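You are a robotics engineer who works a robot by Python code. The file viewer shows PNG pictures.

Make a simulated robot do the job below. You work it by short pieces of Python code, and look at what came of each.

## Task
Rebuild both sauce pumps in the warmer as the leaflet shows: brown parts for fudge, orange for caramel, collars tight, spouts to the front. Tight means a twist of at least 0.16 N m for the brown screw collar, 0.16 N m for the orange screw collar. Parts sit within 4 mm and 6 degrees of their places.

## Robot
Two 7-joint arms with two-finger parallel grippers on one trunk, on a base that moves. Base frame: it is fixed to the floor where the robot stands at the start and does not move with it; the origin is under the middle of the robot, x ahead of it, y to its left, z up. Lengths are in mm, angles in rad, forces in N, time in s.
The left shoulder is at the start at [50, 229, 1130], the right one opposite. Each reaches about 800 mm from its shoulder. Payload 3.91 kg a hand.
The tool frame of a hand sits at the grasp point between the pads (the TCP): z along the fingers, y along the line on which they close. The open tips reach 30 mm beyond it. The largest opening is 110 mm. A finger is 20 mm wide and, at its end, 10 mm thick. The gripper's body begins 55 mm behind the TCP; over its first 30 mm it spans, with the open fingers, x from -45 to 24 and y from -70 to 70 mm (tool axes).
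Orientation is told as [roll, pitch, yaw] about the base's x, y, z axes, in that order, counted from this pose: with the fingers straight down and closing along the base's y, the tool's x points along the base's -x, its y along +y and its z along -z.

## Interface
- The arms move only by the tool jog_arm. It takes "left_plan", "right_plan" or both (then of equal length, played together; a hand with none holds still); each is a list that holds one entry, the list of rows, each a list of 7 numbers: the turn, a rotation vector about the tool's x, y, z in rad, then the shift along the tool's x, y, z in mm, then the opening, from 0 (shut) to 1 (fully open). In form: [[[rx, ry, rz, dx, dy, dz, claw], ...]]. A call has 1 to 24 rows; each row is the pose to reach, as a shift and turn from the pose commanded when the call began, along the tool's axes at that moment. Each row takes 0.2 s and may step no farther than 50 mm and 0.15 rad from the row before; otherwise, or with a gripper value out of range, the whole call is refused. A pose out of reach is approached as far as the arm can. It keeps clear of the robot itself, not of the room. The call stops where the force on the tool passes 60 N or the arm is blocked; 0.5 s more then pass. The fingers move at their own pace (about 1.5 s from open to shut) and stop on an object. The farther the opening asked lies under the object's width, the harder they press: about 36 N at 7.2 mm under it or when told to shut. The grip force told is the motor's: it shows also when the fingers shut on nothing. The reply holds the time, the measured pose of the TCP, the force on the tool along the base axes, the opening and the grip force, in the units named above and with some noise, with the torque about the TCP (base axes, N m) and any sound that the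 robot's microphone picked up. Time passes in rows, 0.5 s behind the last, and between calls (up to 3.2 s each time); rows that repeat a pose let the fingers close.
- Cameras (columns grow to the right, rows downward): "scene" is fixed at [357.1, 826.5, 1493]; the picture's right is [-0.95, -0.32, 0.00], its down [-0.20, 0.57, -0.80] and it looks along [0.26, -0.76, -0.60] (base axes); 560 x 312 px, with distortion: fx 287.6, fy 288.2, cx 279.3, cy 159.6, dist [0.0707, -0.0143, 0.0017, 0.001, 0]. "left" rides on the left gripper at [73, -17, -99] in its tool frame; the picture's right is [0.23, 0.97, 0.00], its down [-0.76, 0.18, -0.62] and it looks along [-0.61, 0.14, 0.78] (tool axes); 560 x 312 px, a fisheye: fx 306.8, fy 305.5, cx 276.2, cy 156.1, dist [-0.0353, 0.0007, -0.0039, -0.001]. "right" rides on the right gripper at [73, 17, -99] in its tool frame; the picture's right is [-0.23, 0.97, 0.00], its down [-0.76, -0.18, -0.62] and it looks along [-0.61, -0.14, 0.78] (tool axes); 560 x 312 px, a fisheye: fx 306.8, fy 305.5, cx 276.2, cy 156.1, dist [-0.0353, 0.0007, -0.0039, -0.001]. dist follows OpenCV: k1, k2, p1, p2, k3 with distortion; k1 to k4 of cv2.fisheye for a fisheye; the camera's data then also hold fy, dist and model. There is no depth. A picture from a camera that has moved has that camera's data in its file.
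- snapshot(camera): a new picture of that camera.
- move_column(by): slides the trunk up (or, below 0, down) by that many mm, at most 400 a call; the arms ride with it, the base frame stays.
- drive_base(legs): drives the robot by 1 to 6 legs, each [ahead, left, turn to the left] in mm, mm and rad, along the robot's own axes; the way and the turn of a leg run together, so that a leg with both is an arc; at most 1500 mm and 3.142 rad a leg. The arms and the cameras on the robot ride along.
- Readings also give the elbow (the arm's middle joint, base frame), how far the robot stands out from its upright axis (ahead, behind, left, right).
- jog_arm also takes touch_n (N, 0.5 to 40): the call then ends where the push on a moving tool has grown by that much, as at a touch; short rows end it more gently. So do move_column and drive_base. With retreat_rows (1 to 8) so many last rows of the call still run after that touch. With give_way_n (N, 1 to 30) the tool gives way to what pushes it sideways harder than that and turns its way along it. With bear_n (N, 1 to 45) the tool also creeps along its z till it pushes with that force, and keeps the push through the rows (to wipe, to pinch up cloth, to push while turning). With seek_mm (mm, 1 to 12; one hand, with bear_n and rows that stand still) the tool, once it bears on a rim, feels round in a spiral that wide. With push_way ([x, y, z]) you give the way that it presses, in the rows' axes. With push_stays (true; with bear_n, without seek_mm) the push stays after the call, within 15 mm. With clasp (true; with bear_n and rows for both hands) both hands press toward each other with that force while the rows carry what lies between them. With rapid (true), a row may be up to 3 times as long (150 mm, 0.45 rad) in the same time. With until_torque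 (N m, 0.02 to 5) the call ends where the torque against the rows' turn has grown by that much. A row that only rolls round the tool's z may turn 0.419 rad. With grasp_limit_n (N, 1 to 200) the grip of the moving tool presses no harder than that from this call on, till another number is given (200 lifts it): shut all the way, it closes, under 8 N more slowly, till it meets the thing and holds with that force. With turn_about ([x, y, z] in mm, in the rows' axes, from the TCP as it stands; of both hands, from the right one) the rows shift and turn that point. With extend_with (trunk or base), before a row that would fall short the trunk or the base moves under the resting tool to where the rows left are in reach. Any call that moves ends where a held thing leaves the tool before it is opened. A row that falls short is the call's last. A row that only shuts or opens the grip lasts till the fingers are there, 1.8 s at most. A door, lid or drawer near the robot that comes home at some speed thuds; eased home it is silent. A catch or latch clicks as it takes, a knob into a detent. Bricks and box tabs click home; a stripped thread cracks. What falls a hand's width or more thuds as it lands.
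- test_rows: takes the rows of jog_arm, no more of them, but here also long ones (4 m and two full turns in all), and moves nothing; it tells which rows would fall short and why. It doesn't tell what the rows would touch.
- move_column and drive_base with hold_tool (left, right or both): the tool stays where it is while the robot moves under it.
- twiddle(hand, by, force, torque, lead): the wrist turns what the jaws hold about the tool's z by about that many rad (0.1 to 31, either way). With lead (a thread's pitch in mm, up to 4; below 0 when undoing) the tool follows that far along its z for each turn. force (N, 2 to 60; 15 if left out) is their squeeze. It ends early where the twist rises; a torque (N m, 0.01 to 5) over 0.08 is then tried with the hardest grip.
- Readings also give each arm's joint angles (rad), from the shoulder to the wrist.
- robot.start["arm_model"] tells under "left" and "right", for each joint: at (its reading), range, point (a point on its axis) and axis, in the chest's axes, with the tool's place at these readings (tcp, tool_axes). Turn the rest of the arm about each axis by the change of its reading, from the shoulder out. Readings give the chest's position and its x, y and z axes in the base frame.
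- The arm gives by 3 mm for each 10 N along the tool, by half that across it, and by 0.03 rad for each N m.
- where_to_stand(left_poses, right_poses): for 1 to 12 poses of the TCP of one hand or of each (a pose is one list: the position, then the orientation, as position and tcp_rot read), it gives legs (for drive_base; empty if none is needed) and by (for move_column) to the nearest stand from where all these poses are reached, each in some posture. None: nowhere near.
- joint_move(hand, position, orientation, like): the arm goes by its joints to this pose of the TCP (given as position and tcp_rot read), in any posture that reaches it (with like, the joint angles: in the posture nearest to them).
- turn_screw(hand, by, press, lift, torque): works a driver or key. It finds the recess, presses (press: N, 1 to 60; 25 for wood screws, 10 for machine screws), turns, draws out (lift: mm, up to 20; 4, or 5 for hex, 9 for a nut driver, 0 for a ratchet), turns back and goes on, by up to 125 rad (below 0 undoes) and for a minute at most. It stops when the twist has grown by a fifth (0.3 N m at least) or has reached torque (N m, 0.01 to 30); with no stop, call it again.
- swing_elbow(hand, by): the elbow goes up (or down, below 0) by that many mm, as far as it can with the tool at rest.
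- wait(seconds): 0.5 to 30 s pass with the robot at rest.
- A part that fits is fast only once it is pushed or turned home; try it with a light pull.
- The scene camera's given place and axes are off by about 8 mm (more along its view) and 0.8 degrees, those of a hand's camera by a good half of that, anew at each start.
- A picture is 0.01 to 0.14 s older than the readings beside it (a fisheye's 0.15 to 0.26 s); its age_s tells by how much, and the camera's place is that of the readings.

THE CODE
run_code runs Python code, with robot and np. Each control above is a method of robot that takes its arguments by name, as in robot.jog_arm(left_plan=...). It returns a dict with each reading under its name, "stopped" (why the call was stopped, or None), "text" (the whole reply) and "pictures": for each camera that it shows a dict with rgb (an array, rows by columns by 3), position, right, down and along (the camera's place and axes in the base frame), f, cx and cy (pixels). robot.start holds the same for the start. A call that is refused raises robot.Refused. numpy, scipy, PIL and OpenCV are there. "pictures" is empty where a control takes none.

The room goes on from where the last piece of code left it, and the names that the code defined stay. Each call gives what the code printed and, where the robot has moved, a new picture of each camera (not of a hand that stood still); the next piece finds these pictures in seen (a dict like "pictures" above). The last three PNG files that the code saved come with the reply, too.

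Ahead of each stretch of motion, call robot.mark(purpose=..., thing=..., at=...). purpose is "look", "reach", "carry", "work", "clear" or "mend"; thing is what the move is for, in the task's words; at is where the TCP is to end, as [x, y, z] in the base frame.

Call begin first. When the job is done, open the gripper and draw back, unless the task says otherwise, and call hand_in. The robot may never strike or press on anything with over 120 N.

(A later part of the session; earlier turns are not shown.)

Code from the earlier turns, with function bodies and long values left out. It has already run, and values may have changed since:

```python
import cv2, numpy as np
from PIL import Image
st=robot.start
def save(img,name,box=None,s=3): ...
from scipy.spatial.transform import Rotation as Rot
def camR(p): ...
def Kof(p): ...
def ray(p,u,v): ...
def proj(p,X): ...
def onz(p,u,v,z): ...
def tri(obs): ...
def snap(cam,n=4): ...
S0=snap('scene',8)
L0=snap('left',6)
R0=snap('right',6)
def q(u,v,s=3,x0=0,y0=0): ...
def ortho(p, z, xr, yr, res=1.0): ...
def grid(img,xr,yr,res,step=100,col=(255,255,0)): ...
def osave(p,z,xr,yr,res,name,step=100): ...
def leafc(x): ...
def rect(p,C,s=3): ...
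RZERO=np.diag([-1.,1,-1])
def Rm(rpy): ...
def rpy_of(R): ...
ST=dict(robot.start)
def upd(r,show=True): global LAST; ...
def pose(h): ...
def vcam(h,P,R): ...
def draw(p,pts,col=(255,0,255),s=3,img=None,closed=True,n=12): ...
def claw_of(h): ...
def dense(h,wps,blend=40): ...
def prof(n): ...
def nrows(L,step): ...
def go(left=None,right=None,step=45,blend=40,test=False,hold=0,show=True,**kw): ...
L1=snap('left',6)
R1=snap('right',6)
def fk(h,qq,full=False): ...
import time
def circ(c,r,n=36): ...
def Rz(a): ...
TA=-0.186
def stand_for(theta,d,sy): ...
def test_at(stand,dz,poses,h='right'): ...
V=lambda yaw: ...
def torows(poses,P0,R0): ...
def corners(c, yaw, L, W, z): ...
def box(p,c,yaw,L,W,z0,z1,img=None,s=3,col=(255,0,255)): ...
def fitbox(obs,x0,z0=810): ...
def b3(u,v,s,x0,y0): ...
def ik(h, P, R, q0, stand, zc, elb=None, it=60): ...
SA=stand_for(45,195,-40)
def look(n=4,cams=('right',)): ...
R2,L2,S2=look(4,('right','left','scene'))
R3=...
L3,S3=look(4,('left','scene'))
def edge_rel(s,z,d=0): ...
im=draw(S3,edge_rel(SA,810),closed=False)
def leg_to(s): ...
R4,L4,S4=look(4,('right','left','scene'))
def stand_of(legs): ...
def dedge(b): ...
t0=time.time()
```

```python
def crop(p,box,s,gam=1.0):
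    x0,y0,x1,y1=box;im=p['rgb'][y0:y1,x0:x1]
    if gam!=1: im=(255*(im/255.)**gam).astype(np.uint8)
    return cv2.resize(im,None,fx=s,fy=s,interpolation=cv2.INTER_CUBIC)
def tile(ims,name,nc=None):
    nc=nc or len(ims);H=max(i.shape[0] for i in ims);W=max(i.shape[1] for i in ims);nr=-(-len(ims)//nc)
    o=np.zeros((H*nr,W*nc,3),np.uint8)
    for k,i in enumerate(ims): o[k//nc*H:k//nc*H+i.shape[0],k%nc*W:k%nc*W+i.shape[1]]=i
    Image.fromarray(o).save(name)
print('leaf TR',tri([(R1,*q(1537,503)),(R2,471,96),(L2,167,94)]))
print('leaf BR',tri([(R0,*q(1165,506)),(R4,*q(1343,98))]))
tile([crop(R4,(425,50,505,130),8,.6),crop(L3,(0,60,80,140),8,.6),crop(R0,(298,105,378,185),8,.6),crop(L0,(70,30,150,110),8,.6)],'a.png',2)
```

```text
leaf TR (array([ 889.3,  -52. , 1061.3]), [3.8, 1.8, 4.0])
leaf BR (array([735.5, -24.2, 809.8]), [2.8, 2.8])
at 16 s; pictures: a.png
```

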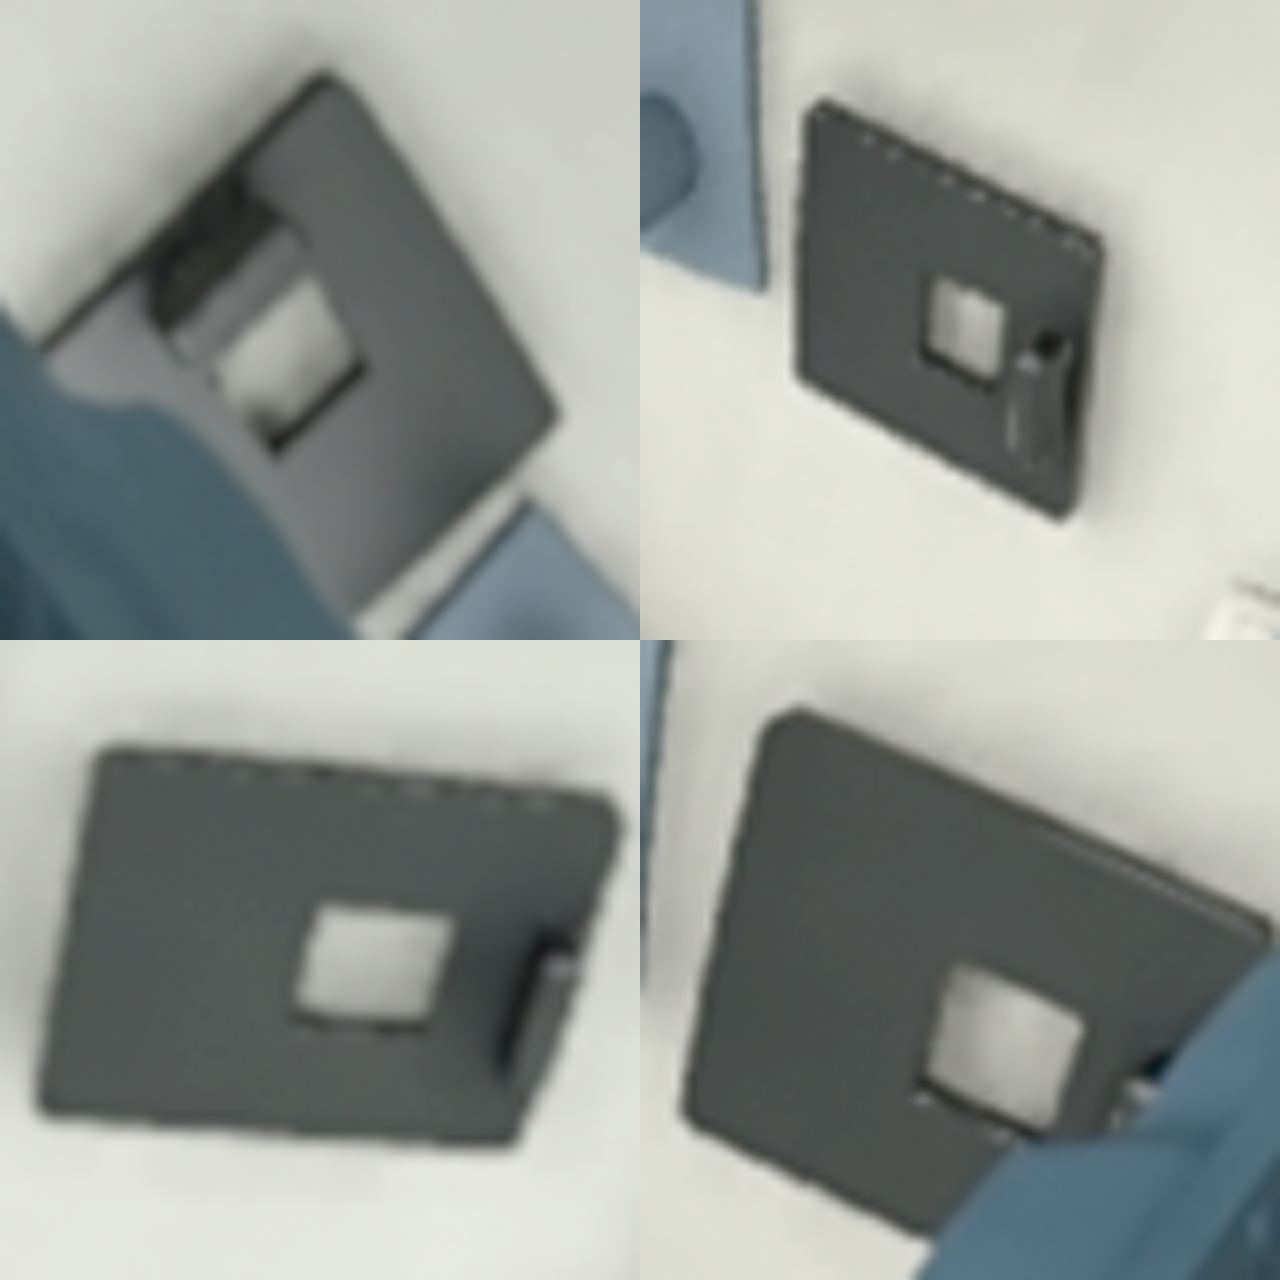

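```python
print(onz(R1,*q(450,465,10,425,40),825),onz(R1,*q(345,790,10,425,40),825),onz(R1,*q(650,620,10,425,40),825))
LF=np.array([[735,-24,810],[889,-52,1062],[976,357,1062],[822,385,810.]])
a,b=np.meshgrid(np.linspace(0,1,60),np.linspace(0,1,80));LFP=LF[0]+a.reshape(-1,1)*(LF[1]-LF[0])+b.reshape(-1,1)*(LF[3]-LF[0])
JP=np.concatenate([np.linspace(A[i],A[(i+1)%4],20) for A in [corners([918,-226],-.153,116,96,915)] for i in range(4)])
def segd(A,B,Q):
    t=np.clip((Q-A)@(B-A)/((B-A)@(B-A)),0,1);return np.linalg.norm(Q-A-t[:,None]*(B-A),axis=1).min()
def tiltR(yaw,t): return Rz(yaw)@Rot.from_rotvec([0,t,0]).as_matrix()@RZERO   # t>0 leans the fingers toward the camera side
for th,sy,zc in((45,-40,1120),(55,-60,1120),(55,-120,1120),(55,-180,1120),(65,-120,1120)):
    s=stand_for(th,200,sy);print('stand',th,sy,s.round(2))
    for t in(.6,.8,1.0):
        R=tiltR(-.2-np.pi/2,t);tip=np.array([1024,5,822.]);P=tip-R[:,2]*18
        o=''
        for elb in([700,-400,1100],[700,-300,1300]):
            qq,e,pts=ik('right',P,R,[1.1,1.3,-1.9,.7,-1,1,-1],s,zc,elb=elb,it=200)
            o+='  err%.0f q%s el%s leaf%.0f jar%.0f'%(e,qq.round(1),pts[3].round(),segd(pts[3],pts[5],LFP),segd(pts[3],pts[5],JP))
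        print(t,(P-190*R[:,2]).round(),o)
```

```text
[977.23577019   5.84628484 825.        ] [1073.55393412  -14.18328676  825.        ] [1046.3563608    69.46930565  825.        ]
stand 45 -40 [270.21 120.87   0.6 ]
0.6 [1001. -110.  994.]   err0 q[ 1.2  1.1 -1.5  0.8 -0.9  1.1 -1.3] el[ 717. -173. 1069.] leaf88 jar110  err0 q[ 1.7  1.  -2.5  0.8 -0.2  0.9 -1.6] el[ 733. -145. 1126.] leaf74 jar112
0.8 [ 994. -141.  967.]   err0 q[ 1.2  1.1 -1.5  0.7 -0.6  1.1 -1.5] el[ 711. -180. 1060.] leaf112 jar70  err0 q[ 1.6  1.  -2.5  0.7  0.2  1.  -1.8] el[ 730. -152. 1110.] leaf97 jar70
1.0 [ 989. -167.  934.]   err0 q[ 1.1  1.1 -1.5  0.6 -0.3  1.1 -1.8] el[ 710. -176. 1045.] leaf126 jar29  err0 q[ 1.4  1.  -2.4  0.6  0.4  1.1 -2. ] el[ 728. -151. 1083.] leaf112 jar29
stand 55 -60 [260.43  68.83   0.77]
0.6 [1001. -110.  994.]   err0 q[ 1.   1.3 -1.3  0.9 -1.   1.  -1.2] el[ 726. -206. 1071.] leaf100 jar108  err0 q[ 1.8  1.2 -2.6  0.9 -0.3  0.9 -1.5] el[ 744. -177. 1135.] leaf86 jar112
0.8 [ 994. -141.  967.]   err0 q[ 0.9  1.3 -1.2  0.9 -0.7  1.  -1.4] el[ 720. -215. 1064.] leaf125 jar70  err0 q[ 1.7  1.2 -2.6  0.9  0.1  0.9 -1.8] el[ 741. -185. 1123.] leaf110 jar70
1.0 [ 989. -167.  934.]   err0 q[ 0.8  1.3 -1.2  0.8 -0.3  1.  -1.7] el[ 717. -215. 1052.] leaf144 jar29  err0 q[ 1.6  1.2 -2.6  0.8  0.5  1.  -2. ] el[ 742. -180. 1105.] leaf125 jar29
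stand 55 -120 [249.15   8.83   0.77]
0.6 [1001. -110.  994.]   err0 q[ 1.2  1.2 -1.4  0.9 -1.   1.  -1.1] el[ 733. -224. 1069.] leaf107 jar106  err0 q[ 1.8  1.  -2.6  0.9 -0.2  0.8 -1.4] el[ 747. -190. 1134.] leaf91 jar112
0.8 [ 994. -141.  967.]   err0 q[ 1.1  1.2 -1.4  0.9 -0.7  0.9 -1.4] el[ 726. -238. 1062.] leaf134 jar70  err0 q[ 1.7  1.1 -2.6  0.9  0.2  0.8 -1.7] el[ 744. -203. 1122.] leaf118 jar70
1.0 [ 989. -167.  934.]   err0 q[ 1.   1.2 -1.4  0.8 -0.3  0.9 -1.7] el[ 722. -241. 1051.] leaf155 jar29  err0 q[ 1.6  1.1 -2.6  0.8  0.5  0.9 -2. ] el[ 744. -204. 1104.] leaf137 jar29
stand 55 -180 [237.87 -51.17   0.77]
0.6 [1001. -110.  994.]   err0 q[ 1.3  1.  -1.5  0.7 -1.   1.  -1.1] el[ 735. -231. 1067.] leaf109 jar104  err0 q[ 1.7  0.9 -2.6  0.7 -0.1  0.8 -1.4] el[ 744. -197. 1124.] leaf94 jar112
0.8 [ 994. -141.  967.]   err0 q[ 1.2  1.  -1.5  0.7 -0.7  0.9 -1.3] el[ 730. -251. 1059.] leaf138 jar69  err0 q[ 1.6  0.9 -2.6  0.7  0.2  0.8 -1.7] el[ 742. -214. 1114.] leaf123 jar70
1.0 [ 989. -167.  934.]   err0 q[ 1.1  1.1 -1.6  0.7 -0.3  0.9 -1.6] el[ 726. -257. 1048.] leaf161 jar29  err0 q[ 1.5  0.9 -2.6  0.7  0.6  0.9 -1.9] el[ 741. -220. 1095.] leaf144 jar29
stand 65 -120 [242.39 -27.13   0.95]
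0.6 [1001. -110.  994.]   err0 q[ 0.8  1.4 -1.   1.  -1.   1.  -1.1] el[ 740. -239. 1070.] leaf111 jar104  err0 q[ 1.9  1.3 -2.6  1.  -0.4  0.8 -1.3] el[ 754. -212. 1132.] leaf99 jar112
0.8 [ 994. -141.  967.]   err0 q[ 0.6  1.4 -0.9  1.  -0.7  0.9 -1.3] el[ 733. -253. 1064.] leaf139 jar69  err0 q[ 1.8  1.3 -2.6  1.   0.   0.8 -1.7] el[ 751. -223. 1122.] leaf126 jar70
1.0 [ 989. -167.  934.]   err0 q[ 0.4  1.4 -0.8  0.9 -0.3  0.9 -1.6] el[ 728. -257. 1054.] leaf161 jar29  err0 q[ 1.6  1.3 -2.6  0.9  0.5  0.9 -2. ] el[ 751. -221. 1110.] leaf144 jar29
at 16 s; pictures: none, as the robot has not moved
```

```python
SA=stand_for(47,200,-40);print(SA)
b=np.array(ST['robot x, y, heading'])
def via_stand(P,yaw,s,dz=0):
    b=np.array(ST['robot x, y, heading']);return Rz(b[2]-s[2])@(np.array(P,float)-[s[0],s[1],dz])+[b[0],b[1],0],V(yaw+b[2]-s[2])
HOV=[683,452,1015]
w=via_stand(HOV,-.39-np.pi,SA,-150);print(w[0])
robot.mark(purpose='reach',thing='orange jar',at=HOV)
r=go(right=[w],test=True)
if 'every row' in r['text']:
    go(right=[w]);R5=look()
    r=upd(robot.move_column(by=-150))
    if not r['stopped']:
        R6=look()
        upd(robot.drive_base(legs=[leg_to(SA)]));print(ST['robot x, y, heading'],ST['chest position'],dedge(ST['robot x, y, heading']))
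        R7,L7,S7=look(4,('right','left','scene'));save(R7['rgb'],'a.png')
```

```text
[269.07690568 114.82493308   0.63430475]
[ 683.9036343   338.91372377 1165.        ]
11 rows: every row is in reach
t=18.3 stop=None
 l p=[389.9, 586.5, 1200.6] rot=[-0.001, -0.002, 0.468] F=[0.4, -0.2, -0.3] M=[0.01, 0.04, 0.03] w=110.1 g=0.1
 r p=[684.7, 339.8, 1166.7] rot=[0.001, -0.001, 2.583] F=[-0.3, 0.5, -0.4] M=[-0.02, -0.02, -0.03] w=109.9 g=0.0
 right joints allow a turn about the tool's z of: [1.047, -4.887]
 stops so far: 1
cam in tool [ 73.6  19.6 -96.5] in fk [ 73.3  19.2 -97.4] rot [-0.4791 -0.6016  1.7243] [-0.4779 -0.601   1.7231]
t=20.9 stop=None
 l p=[389.4, 585.6, 1051.1] rot=[-0.001, -0.003, 0.468] F=[-0.3, -0.7, 0.2] M=[0.02, 0.03, 0.02] w=110.1 g=0.0
 r p=[683.8, 338.1, 1016.4] rot=[0.0, 0.0, 2.587] F=[-1.4, 0.1, -0.1] M=[0.0, -0.01, 0.04] w=109.9 g=0.1
 stops so far: 1
cam in tool [ 73.1  17.1 -97.9] in fk [ 73.   17.9 -98.3] rot [-0.4797 -0.6031  1.7231] [-0.4767 -0.6027  1.7207]
t=22.3 stop=None
 l p=[350.8, 645.4, 1050.7] rot=[-0.001, -0.004, 0.638] F=[0.2, 0.2, 0.1] M=[-0.03, -0.02, 0.0] w=110.1 g=0.0
 r p=[682.6, 450.5, 1015.4] rot=[0.001, 0.0, 2.757] F=[-1.1, 0.0, -0.1] M=[-0.02, 0.03, -0.04] w=109.9 g=0.1
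 stops so far: 1
[268.7, 114.9, 0.635] [268.3, 115.2, 1119.6] 200.38427390340175
cam in tool [ 73.8  16.8 -98.4] in fk [ 74.2  17.7 -98.1] rot [-0.4808 -0.6026  1.7231] [-0.4795 -0.6043  1.7238]
cam in tool [ 73.6 -18.2 -97.7] in fk [ 73.2 -18.3 -97.8] rot [-0.5675 -0.4472  1.2862] [-0.5666 -0.4491  1.2885]
at 22 s; pictures: scene, right, left, a.png
```

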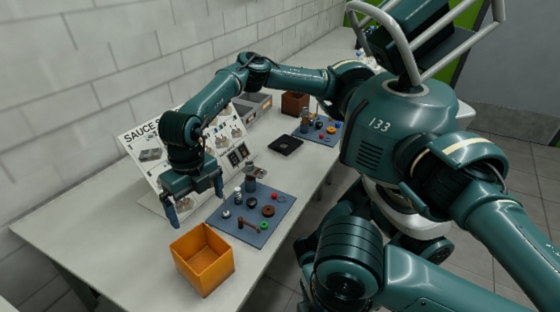

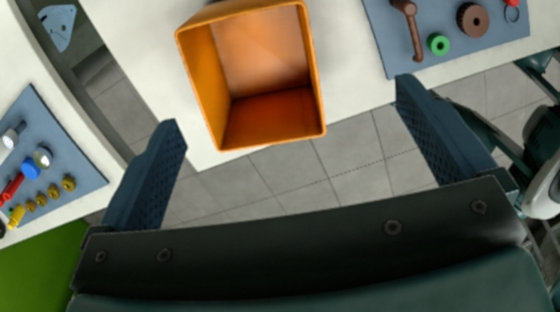

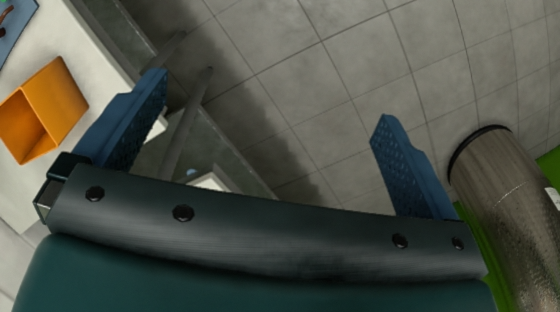

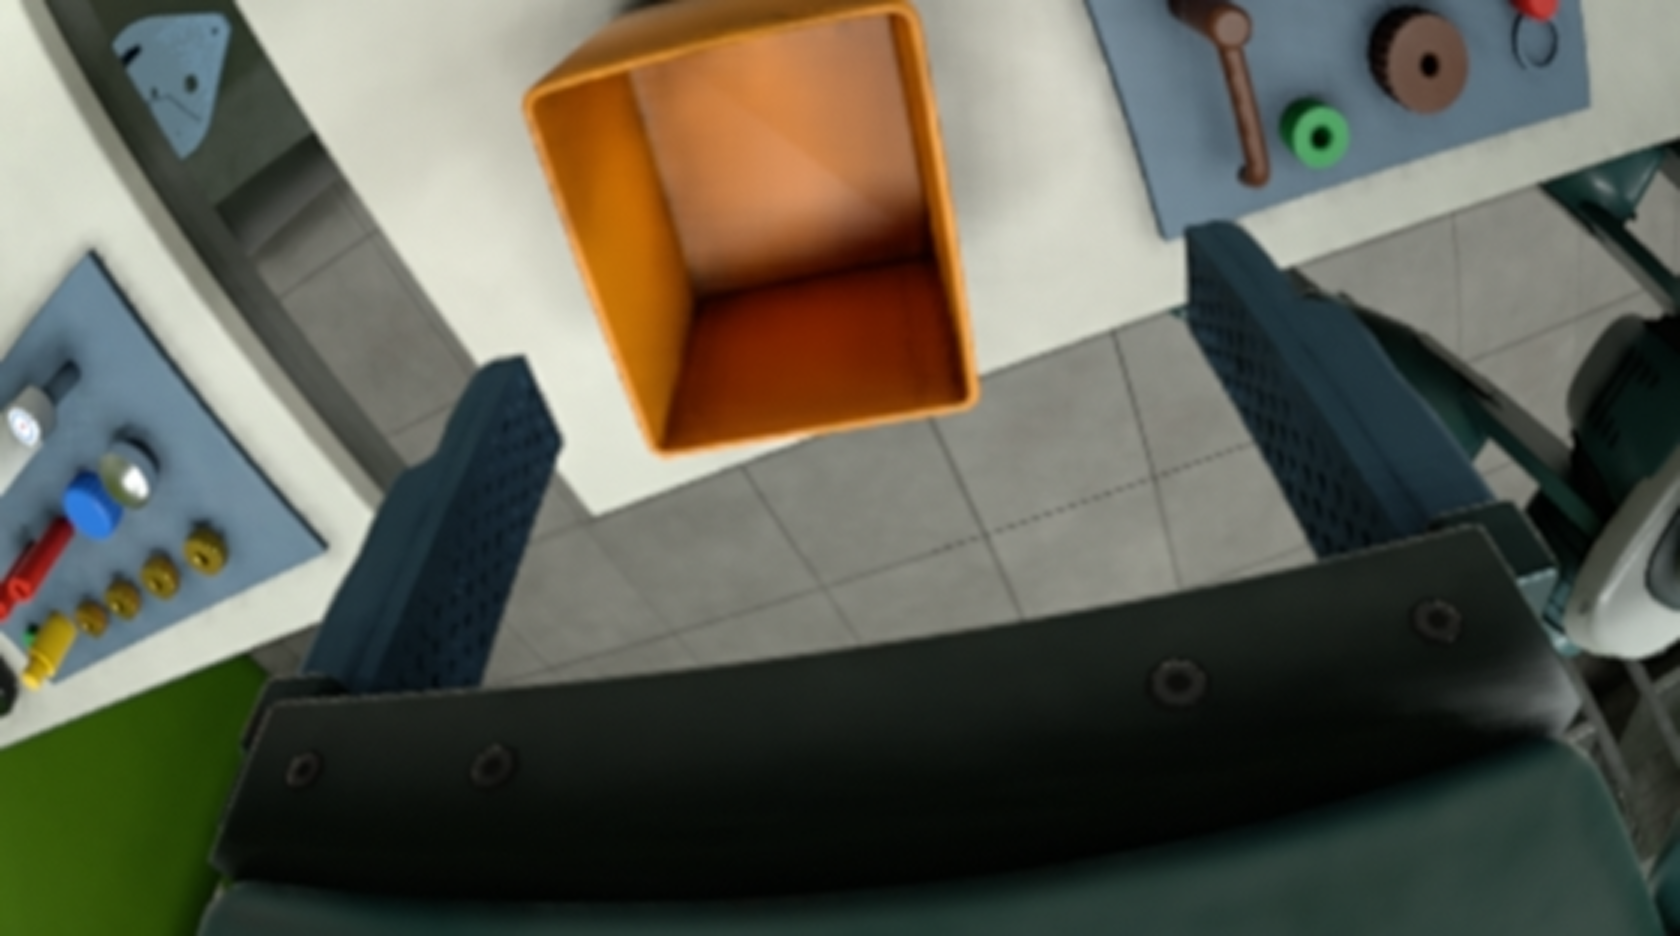

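```python
save(R5['rgb'][:215],'a.png');save(R6['rgb'][:215],'b.png');tile([crop(R3,(0,0,560,60),3),crop(R2,(0,0,560,130),3)],'c.png',1)
```

```text
at 22 s; pictures: a.png, b.png, c.png
```

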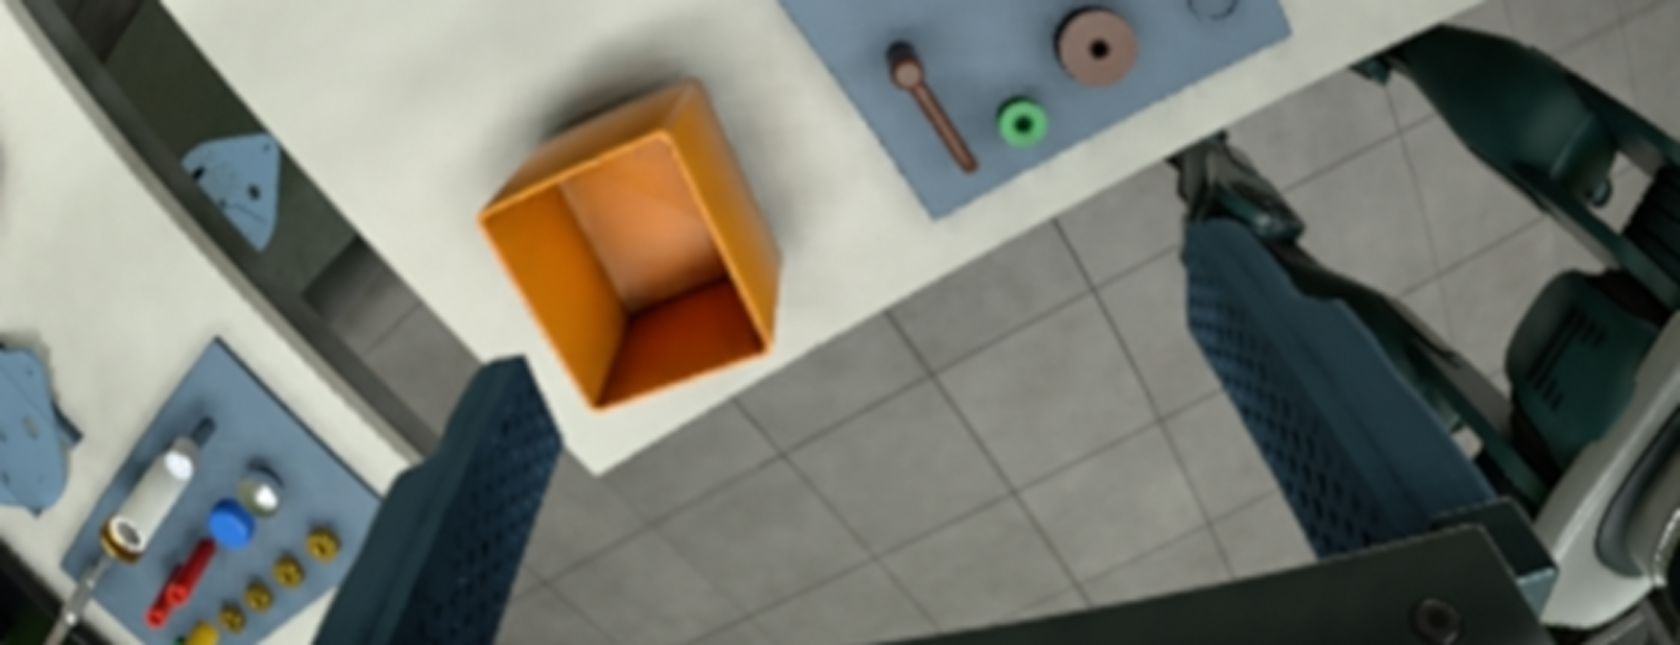

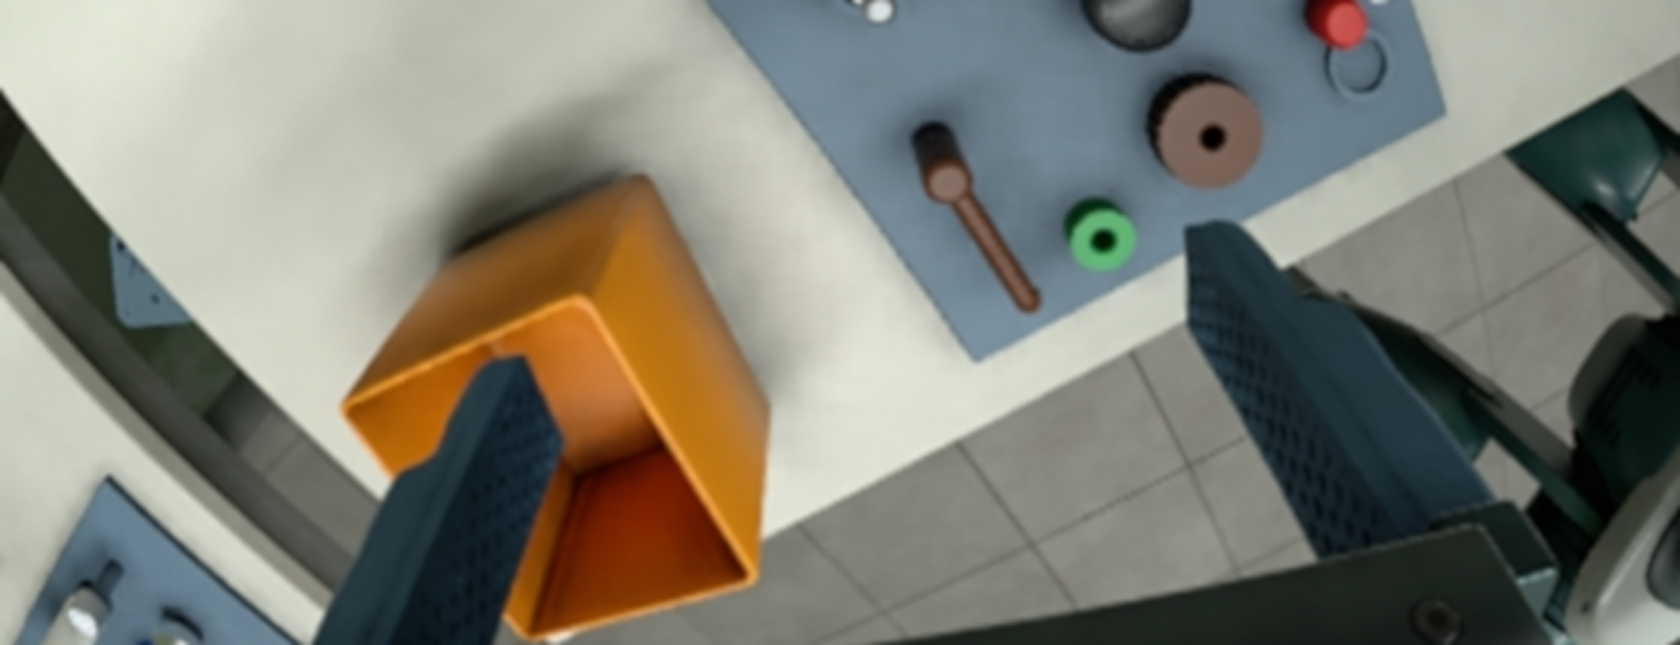

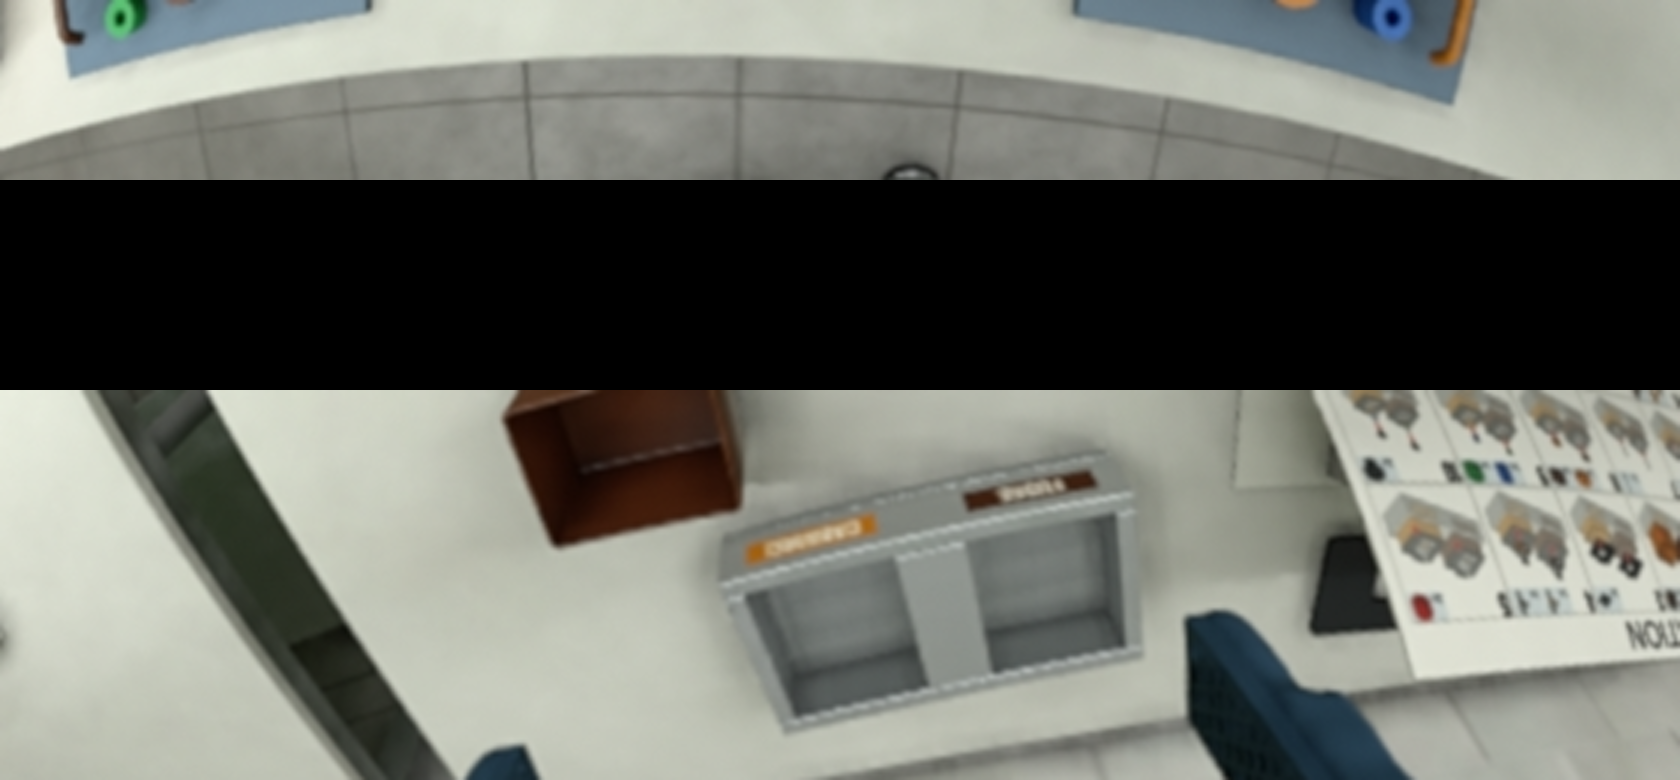

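```python
PAR={};PRI={};VW={};OBS={}
def par(n,v,sig=None):
    PAR[n]=np.array(v,float)
    PRI[n]=(np.array(v,float),np.ones(len(v))*(1e3 if sig is None else np.array(sig,float)))
def rv(v):
    return cv2.Rodrigues(np.asarray(v,float))[0]
def nomC(sg):
    al=np.array([-73,-17*sg,94.]);al/=np.linalg.norm(al);rt=np.array([-17*sg,73,0.]);rt/=np.linalg.norm(rt);return np.array([rt,np.cross(al,rt),al]).T
NOM={'right':(np.array([73.3,17.2,-97.8]),nomC(1)),'left':(np.array([73.3,-17.6,-97.2]),nomC(-1))}
for c in('right','left'): par('m_'+c,[0]*6,[4,4,4,.008,.008,.008])
par('m_scene',[0]*6,[10,10,10,.015,.015,.015])
def fuse(p,c):
    Rc=camR(p)@NOM[c][1].T;Rs=[Rc]+[p[k][1] for k in('tcp','fk') if k in p]
    R=Rot.from_matrix(Rs).mean().as_matrix()
    Ps=[p['position']-R@NOM[c][0]]+[p[k][0] for k in('tcp','fk') if k in p];w=[.5,1,1][:len(Ps)]
    return np.average(Ps,0,w),R
def addview(n,p,c='right',stand=None):
    if c=='scene': VW[n]=dict(p=p,c=c,deps=['m_scene']);return
    P,R=fuse(p,c);par('v_'+n,[0]*6,[.5,.5,.5,.001,.001,.001] if 'fk' in p else [.8,.8,.8,.0015,.0015,.0015])
    VW[n]=dict(p=p,c=c,P=P,R=R,stand=stand,deps=['m_'+c,'v_'+n]+([stand] if stand else []))
def vtcp(n,Q=None):
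    Q=Q or PAR;v=VW[n];d=Q['v_'+n];P=v['P']+d[:3];R=rv(d[3:])@v['R']
    if v['stand']:
        s=Q[v['stand']];Z=rv([0,0,s[2]]);P=Z@(P-[200,0,0])+[200+s[0],s[1],0];R=Z@R
    return P,R
def mount(c,Q=None):
    m=(Q or PAR)['m_'+c];return NOM[c][0]+m[:3],rv(m[3:])@NOM[c][1]
def vpose(n,Q=None):
    Q=Q or PAR;v=VW[n]
    if v['c']=='scene': m=Q['m_scene'];return v['p']['position']+m[:3],rv(m[3:])@camR(v['p'])
    P,R=vtcp(n,Q);t,C=mount(v['c'],Q);return P+R@t,R@C
def pj(p,o,C,X):
    c=(np.atleast_2d(X)-o)@C;k=p['dist']
    if p['model']=='fisheye':
        r=np.hypot(c[:,0],c[:,1]);th=np.arctan2(r,c[:,2]);t2=th*th;s=th*(1+t2*(k[0]+t2*(k[1]+t2*(k[2]+t2*k[3]))))/np.maximum(r,1e-9);x=c[:,0]*s;y=c[:,1]*s
    else:
        a=c[:,0]/c[:,2];b=c[:,1]/c[:,2];r2=a*a+b*b;g=1+k[0]*r2+k[1]*r2*r2;x=a*g+2*k[2]*a*b+k[3]*(r2+2*a*a);y=b*g+k[2]*(r2+2*b*b)+2*k[3]*a*b
    return np.stack([p['f']*x+p['cx'],p['fy']*y+p['cy']],1)
def cal(n):
    p=dict(VW[n]['p']);o,C=vpose(n);p['position']=o;p['right'],p['down'],p['along']=C.T;return p
def obs_pt(n,name,uv,sig=.5,fn=None,deps=None):
    fn=fn or (lambda Q:Q[name]);deps=deps or [name];uv=np.array(uv,float)
    OBS[(n,name)]=(VW[n]['deps']+deps,lambda Q:(pj(VW[n]['p'],*vpose(n,Q),fn(Q))[0]-uv)/sig)
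def solve(it=8,free=None,keys=None,verbose=True):
    O={k:o for k,o in OBS.items() if keys is None or keys(k)}
    names=[n for n in PAR if (free is None or n in free) and any(n in o[0] for o in O.values())]
    ix={};k=0
    for n in names: ix[n]=slice(k,k+len(PAR[n]));k+=len(PAR[n])
    for _ in range(it):
        H=np.zeros((k,k));g=np.zeros(k)
        for n in names:
            m,s=PRI[n];H[ix[n],ix[n]]+=np.diag(1/s**2);g[ix[n]]+=(PAR[n]-m)/s**2
        for deps,f in O.values():
            ds=[d for d in dict.fromkeys(deps) if d in ix]
            if not ds: continue
            r=f(PAR);w=1/(1+(r/2)**2);J=[];I=[]
            for d in ds:
                for j in range(len(PAR[d])):
                    old=PAR[d][j];PAR[d][j]=old+1e-4;J.append((f(PAR)-r)/1e-4);PAR[d][j]=old;I.append(ix[d].start+j)
            J=np.array(J);H[np.ix_(I,I)]+=(J*w)@J.T;g[I]+=J@(w*r)
        Cv=np.linalg.inv(H);dx=-Cv@g
        for n in names: PAR[n]+=dx[ix[n]]
        if np.abs(dx).max()<2e-3: break
    global SIG
    SIG={n:np.sqrt(np.diag(Cv))[ix[n]] for n in names}
    if verbose:
        R_={kk:np.sqrt(np.mean(o[1](PAR)**2)) for kk,o in O.items()};print('rms',round(float(np.mean(list(R_.values()))),2),'worst',[(a,round(b,1)) for a,b in sorted(R_.items(),key=lambda t:-t[1])[:5]])
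def show(*ns):
    for n in ns: print(n,np.array2string(PAR[n],precision=4 if n[:2] in('m_','v_','s_') else 3,suppress_small=True),'+-',np.array2string(SIG.get(n,np.zeros(1)),precision=3,suppress_small=True))
par('s_0',[0,0,0],[3,3,.005]);par('s_1',[0,0,0],[2,2,.003])
R0['tcp']=(np.array(st['right_position']),Rm(st['right_tcp_rot']));L0['tcp']=(np.array(st['left_position']),Rm(st['left_tcp_rot']))
R1['tcp']=(np.array([611.3,-289.6,1151.5]),Rm([.002,-.249,-.172]));L1['tcp']=(np.array([669.3,124.6,1114.5]),Rm([.003,-.429,-.203]))
for n,p,s in(('R0',R0,'s_0'),('R1',R1,'s_0'),('R2',R2,'s_0'),('R3',R3,'s_0'),('R4',R4,'s_1'),('R5',R5,'s_1'),('R6',R6,'s_1'),('R7',R7,None)): addview(n,p,'right',s)
for n,p,s in(('L0',L0,'s_0'),('L1',L1,'s_0'),('L3',L3,'s_0')): addview(n,p,'left',s)
addview('S0',S0,'scene')
D={'A':dict(R0=(1426,185),R3=(370,11),R4=(870,316),R5=(1293,35),R6=(1447,113),R7=(1590,106),L0=(903,78),S0=(890,596)),
'B':dict(R0=(1641,222),R3=(71,77),R4=(474,130),R5=(936,221),R6=(977,362),R7=(1166,240),L0=(1274,268),S0=(782,745)),
'C':dict(R0=(863,157),R3=(1076,15),R4=(1285,539),S0=(1000,441)),'D':dict(R0=(452,195),R3=(1452,105),S0=(1051,368)),
'E':dict(R0=(872,462),R4=(1474,338),L0=(208,222),S0=(874,404)),
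'bh':dict(R0=(1540,278),R4=(723,162),R5=(1099,49),R6=(1212,137),R7=(1430,64),L0=(1061,263)),
'gh':dict(R0=(1591,260),R3=(120,18),R4=(607,145),R5=(1023,124),R6=(1102,239),R7=(1320,138),L0=(1162,273)),
'blh':dict(R0=(569,263),R3=(1392,17)),'tl':dict(R4=(89,39),R5=(597,476),R7=(594,517),L0=(1541,397)),
'lbr':dict(R0=(1165,506),R4=(1343,98),L0=(492,385),S0=(773,463)),
'j0':dict(R5=(597,412),R7=(660,457),S0=(599,825)),'j1':dict(R5=(772,353),R6=(757,583),R7=(978,406),S0=(697,740)),'j2':dict(R5=(668,128),R6=(590,292),S0=(611,667)),'j3':dict(R5=(478,216),R6=(341,407),R7=(522,98),S0=(509,739)),
'w1':dict(R1=(712,343),R2=(720,583-390)),'w2':dict(R1=(787,492),R2=(784,733-390)),'w3':dict(R1=(1204,407),R2=(1144,657-390)),'ltr':dict(R1=(1537,503),R2=(1416,680-390))}
for k,d in D.items():
    par(k,tri([(VW[n]['p'],*q(*uv)) for n,uv in d.items()])[0])
    for n,uv in d.items(): obs_pt(n,k,q(*uv),.35 if k[-1]=='h' else .7)
solve();show('m_right','m_left','m_scene','s_0','s_1',*D)
```

```text
rms 0.5 worst [(('R5', 'j3'), np.float64(2.0)), (('R5', 'A'), np.float64(2.0)), (('R5', 'bh'), np.float64(1.8)), (('R4', 'tl'), np.float64(1.7)), (('R5', 'j2'), np.float64(1.2))]
m_right [-0.5526 -5.1869  2.9873  0.0022  0.0034 -0.0066] +- [1.266 1.169 2.913 0.002 0.003 0.003]
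m_left [ 0.0517  0.8183 -3.2017 -0.0045 -0.0038  0.002 ] +- [2.559 2.024 2.942 0.004 0.006 0.005]
m_scene [-0.4271  7.0054 -1.7351  0.0065  0.0094 -0.0022] +- [6.235 3.554 6.404 0.005 0.008 0.005]
s_0 [-2.1239 -0.6308  0.0028] +- [1.945 2.09  0.003]
s_1 [ 0.0868 -1.2882  0.0011] +- [0.937 0.979 0.002]
A [519.978 157.353 798.19 ] +- [1.332 1.393 3.359]
B [561.182 383.209 797.752] +- [1.166 1.043 3.417]
C [ 459.27  -179.145  796.446] +- [2.289 2.29  3.765]
D [ 418.964 -399.289  803.426] +- [3.109 3.501 4.581]
E [ 654.976 -213.856  798.297] +- [2.326 2.517 3.757]
bh [585.892 255.19  817.032] +- [1.043 1.069 3.269]
gh [577.88  311.23  813.057] +- [1.028 0.988 3.278]
blh [ 469.694 -339.171  824.141] +- [2.81  2.691 3.814]
tl [577.626 665.666 790.547] +- [1.912 2.861 4.36 ]
lbr [736.281 -24.972 799.533] +- [1.834 1.911 3.726]
j0 [637.879 550.02  893.471] +- [1.43  1.614 3.583]
j1 [600.392 462.081 895.27 ] +- [1.391 1.205 3.382]
j2 [706.323 415.399 891.708] +- [1.143 1.468 3.744]
j3 [744.676 506.859 891.709] +- [1.091 1.493 3.572]
w1 [ 815.797 -428.257  878.223] +- [ 7.745  4.771 10.161]
w2 [ 963.657 -450.217  870.765] +- [10.897  5.251 10.259]
w3 [ 998.438 -176.263  870.295] +- [11.315  3.42  10.123]
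ltr [ 881.742  -57.343 1061.978] +- [5.909 4.    4.654]
at 22 s; pictures: none, as the robot has not moved
```

```python
def toolcam(c='right'):
    p=dict(R7);t,C=mount(c);p['position']=t;p['right'],p['down'],p['along']=C.T;return p
tc=toolcam()
print(proj(tc,[[10,-55,30],[-10,-55,30],[10,55,30],[-10,55,30]]))
tile([crop(R1,(140,105,200,175),12,.6),crop(R0,(380,60,440,130),12,.6)],'a.png')
```

```text
[[173.14893038 119.79908053]
 [187.78104951 150.81502078]
 [397.62150679  76.60575587]
 [398.28719762 112.70697667]]
at 22 s; pictures: a.png
```

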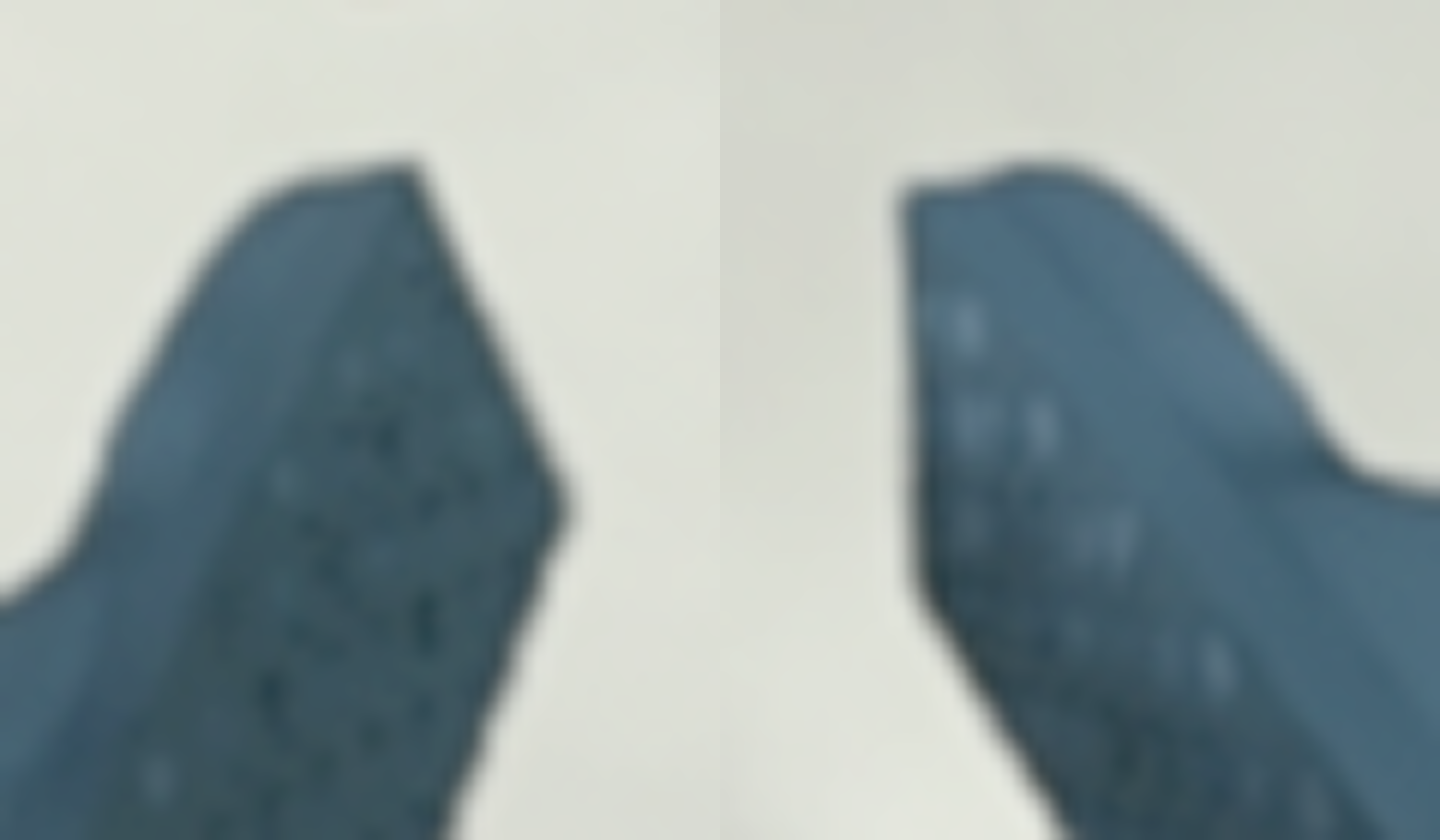

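```python
from scipy.ndimage import map_coordinates,gaussian_filter1d
par('tip',[9,55,30],[1.5,.3,.7])
TIPS=np.array([q(418,157,12,140,105),q(575,508,12,140,105),q(178,183,12,380,60),q(198,590,12,380,60)])
def tipf(Q):
    w,y,z=Q['tip'];return ((pj(R7,*mount('right',Q),np.array([[w,-y,z],[-w,-y,z],[w,y,z],[-w,y,z]]))-TIPS)/.5).ravel()
OBS[('tool','tip')]=(['m_right','tip'],tipf)
solve();show('m_right','tip','A','j0','j1','j2','j3')
EDG={}
def obs_edge(n,name,fn,deps,rng=2.5,sig=.35,minc=6,pol=None,keep=None):
    """fn(Q,campos)->Nx3 ordered points along a curve; finds the strongest colour step along the normals."""
    p=VW[n]['p'];o,C=vpose(n);uv=pj(p,o,C,fn(PAR,o));t=np.gradient(uv,axis=0);t/=np.linalg.norm(t,axis=1)[:,None]+1e-9;nr=np.stack([t[:,1],-t[:,0]],1)
    s=np.arange(-rng-1.5,rng+1.51,.125);G=uv[:,None]+nr[:,None]*s[None,:,None]
    im=p['rgb'].astype(float)
    I=np.stack([map_coordinates(im[...,k],[G[...,1],G[...,0]],order=3,mode='nearest') for k in range(3)],-1)
    dI=gaussian_filter1d(I,3,axis=1,order=1)*8;g=np.linalg.norm(dI,axis=2)/np.sqrt(3)
    if pol is not None: g=np.maximum(dI@(np.array(pol)*np.ones(3))/np.linalg.norm(np.array(pol)*np.ones(3))/np.sqrt(3),0)
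    pk=np.zeros_like(g);pk[:,1:-1]=g[:,1:-1]*((g[:,1:-1]>=g[:,:-2])&(g[:,1:-1]>=g[:,2:]));pk[:,np.abs(s)>rng]=0
    j=(pk*np.exp(-.5*(s/(rng*.9))**2)).argmax(1);ok=(pk[np.arange(len(j)),j]>minc)&(uv[:,0]>2)&(uv[:,0]<557)&(uv[:,1]>2)&(uv[:,1]<309)
    if keep is not None: ok&=keep(uv)
    if ok.sum()<3: OBS.pop((n,name),None);EDG.pop((n,name),None);return
    m=(uv+nr*s[j][:,None])[ok];nr=nr[ok];sg=sig*max(1,np.sqrt(ok.sum()/4))
    def f(Q):
        o,C=vpose(n,Q);return ((pj(p,o,C,fn(Q,o)[ok])-m)*nr).sum(1)/sig
    k=np.sqrt(min(1,5/ok.sum()))
    def fr(Q):
        r=f(Q);return k*np.sign(r)*np.sqrt(np.log1p(np.minimum(r*r,1e6)/2.25)*2.25)
    OBS[(n,name)]=(VW[n]['deps']+deps,fr);EDG[(n,name)]=(fn,m)
def seg(f0,f1,a=.1,b=.9,n=14): return lambda Q,o:f0(Q)+np.linspace(a,b,n)[:,None]*(f1(Q)-f0(Q))
def overlay(n,box=None,s=4,pre=None,gam=1.,extra=None):
    p=VW[n]['p'];o,C=vpose(n)
    items=[(pj(p,o,C,fn(PAR,o)),m) for (v,nm),(fn,m) in EDG.items() if v==n and (pre is None or nm.startswith(pre))]
    ex=[pj(p,o,C,np.array(X)) for X in(extra or [])]
    if box is None:
        A=np.concatenate([a for a,m in items]+ex);box=(max(0,int(A[:,0].min())-10),max(0,int(A[:,1].min())-10),min(560,int(A[:,0].max())+10),min(312,int(A[:,1].max())+10))
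    im=crop(p,box,s,gam);T=lambda a:np.round(((a-box[:2]+.5)*s-.5)*16).astype(np.int32)
    for a,m in items:
        cv2.polylines(im,[T(a)],False,(255,0,255),1,cv2.LINE_AA,4)
        for u in T(m): cv2.circle(im,tuple(map(int,u)),20,(0,255,0),-1,cv2.LINE_AA,4)
    for a in ex: cv2.polylines(im,[T(a)],False,(0,255,255),1,cv2.LINE_AA,4)
    return im
# jar: pose [x,y,yaw,z of its bottom]; size [L,W,H]
par('jdim',[116,96,98],[3,3,5]);par('oj',[672,483,-.4,795])
def jc(nm,i,top,inset=0): return lambda Q:corners(Q[nm],Q[nm][2],Q['jdim'][0]-2*inset,Q['jdim'][1]-2*inset,Q[nm][3]+top*Q['jdim'][2])[i]
for k in list(OBS):
    if k[1] in('j0','j1','j2','j3'): del OBS[k]
for rng in(3,1.8):
    for n,es in dict(R7=[(0,1,1,1),(1,2,1,1),(3,0,1,1)],R5=[(0,1,1,1),(3,0,1,1),(1,2,0,0)],R6=[(0,1,1,1),(1,2,0,0)]).items():
        for i,j,a,b in es: obs_edge(n,'oj%d%d%d%d'%(i,j,a,b),seg(jc('oj',i,a),jc('oj',j,b)),['oj','jdim'],rng)
    for n in('R5','R6','R7'):obs_edge(n,'oj23t',seg(jc('oj',2,1,3),jc('oj',3,1,3)),['oj','jdim'],rng)
    for n in('R5','R6'):obs_edge(n,'oj23b',seg(jc('oj',2,0),jc('oj',3,0)),['oj','jdim'],rng)
    solve()
show('m_right','oj','jdim','A')
tile([overlay(n,pre='oj',s=4) for n in('R5','R6','R7')],'a.png')
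```

```text
rms 0.5 worst [(('R5', 'j3'), np.float64(2.0)), (('R5', 'A'), np.float64(2.0)), (('R5', 'bh'), np.float64(1.8)), (('R4', 'tl'), np.float64(1.6)), (('R5', 'j2'), np.float64(1.2))]
m_right [-0.9049 -4.5915  0.401   0.0029  0.0039 -0.0058] +- [0.562 0.342 0.902 0.001 0.002 0.002]
tip [ 9.457 54.962 30.143] +- [0.153 0.272 0.682]
A [519.744 157.423 800.891] +- [1.237 1.219 1.839]
j0 [637.666 549.697 896.171] +- [1.221 1.441 2.259]
j1 [600.149 461.832 897.931] +- [1.262 0.924 1.968]
j2 [705.951 415.177 894.353] +- [0.934 1.266 2.558]
j3 [744.37  506.496 894.454] +- [0.773 1.253 2.227]
rms 0.52 worst [(('R5', 'bh'), np.float64(3.3)), (('R5', 'A'), np.float64(2.6)), (('R5', 'gh'), np.float64(2.4)), (('R7', 'oj3011'), np.float64(1.6)), (('R4', 'tl'), np.float64(1.4))]
rms 0.51 worst [(('R5', 'bh'), np.float64(3.4)), (('R5', 'A'), np.float64(2.7)), (('R5', 'gh'), np.float64(2.6)), (('R5', 'B'), np.float64(1.5)), (('R6', 'gh'), np.float64(1.4))]
m_right [-1.0768 -4.4364  0.5252  0.0034  0.0044 -0.0049] +- [0.52  0.337 0.9   0.001 0.002 0.002]
oj [673.72  485.003  -0.407 793.587] +- [0.724 0.698 0.003 1.956]
jdim [117.521  97.692 100.592] +- [0.636 0.558 0.992]
A [520.391 158.235 801.105] +- [1.174 1.119 1.769]
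at 22 s; pictures: a.png
```

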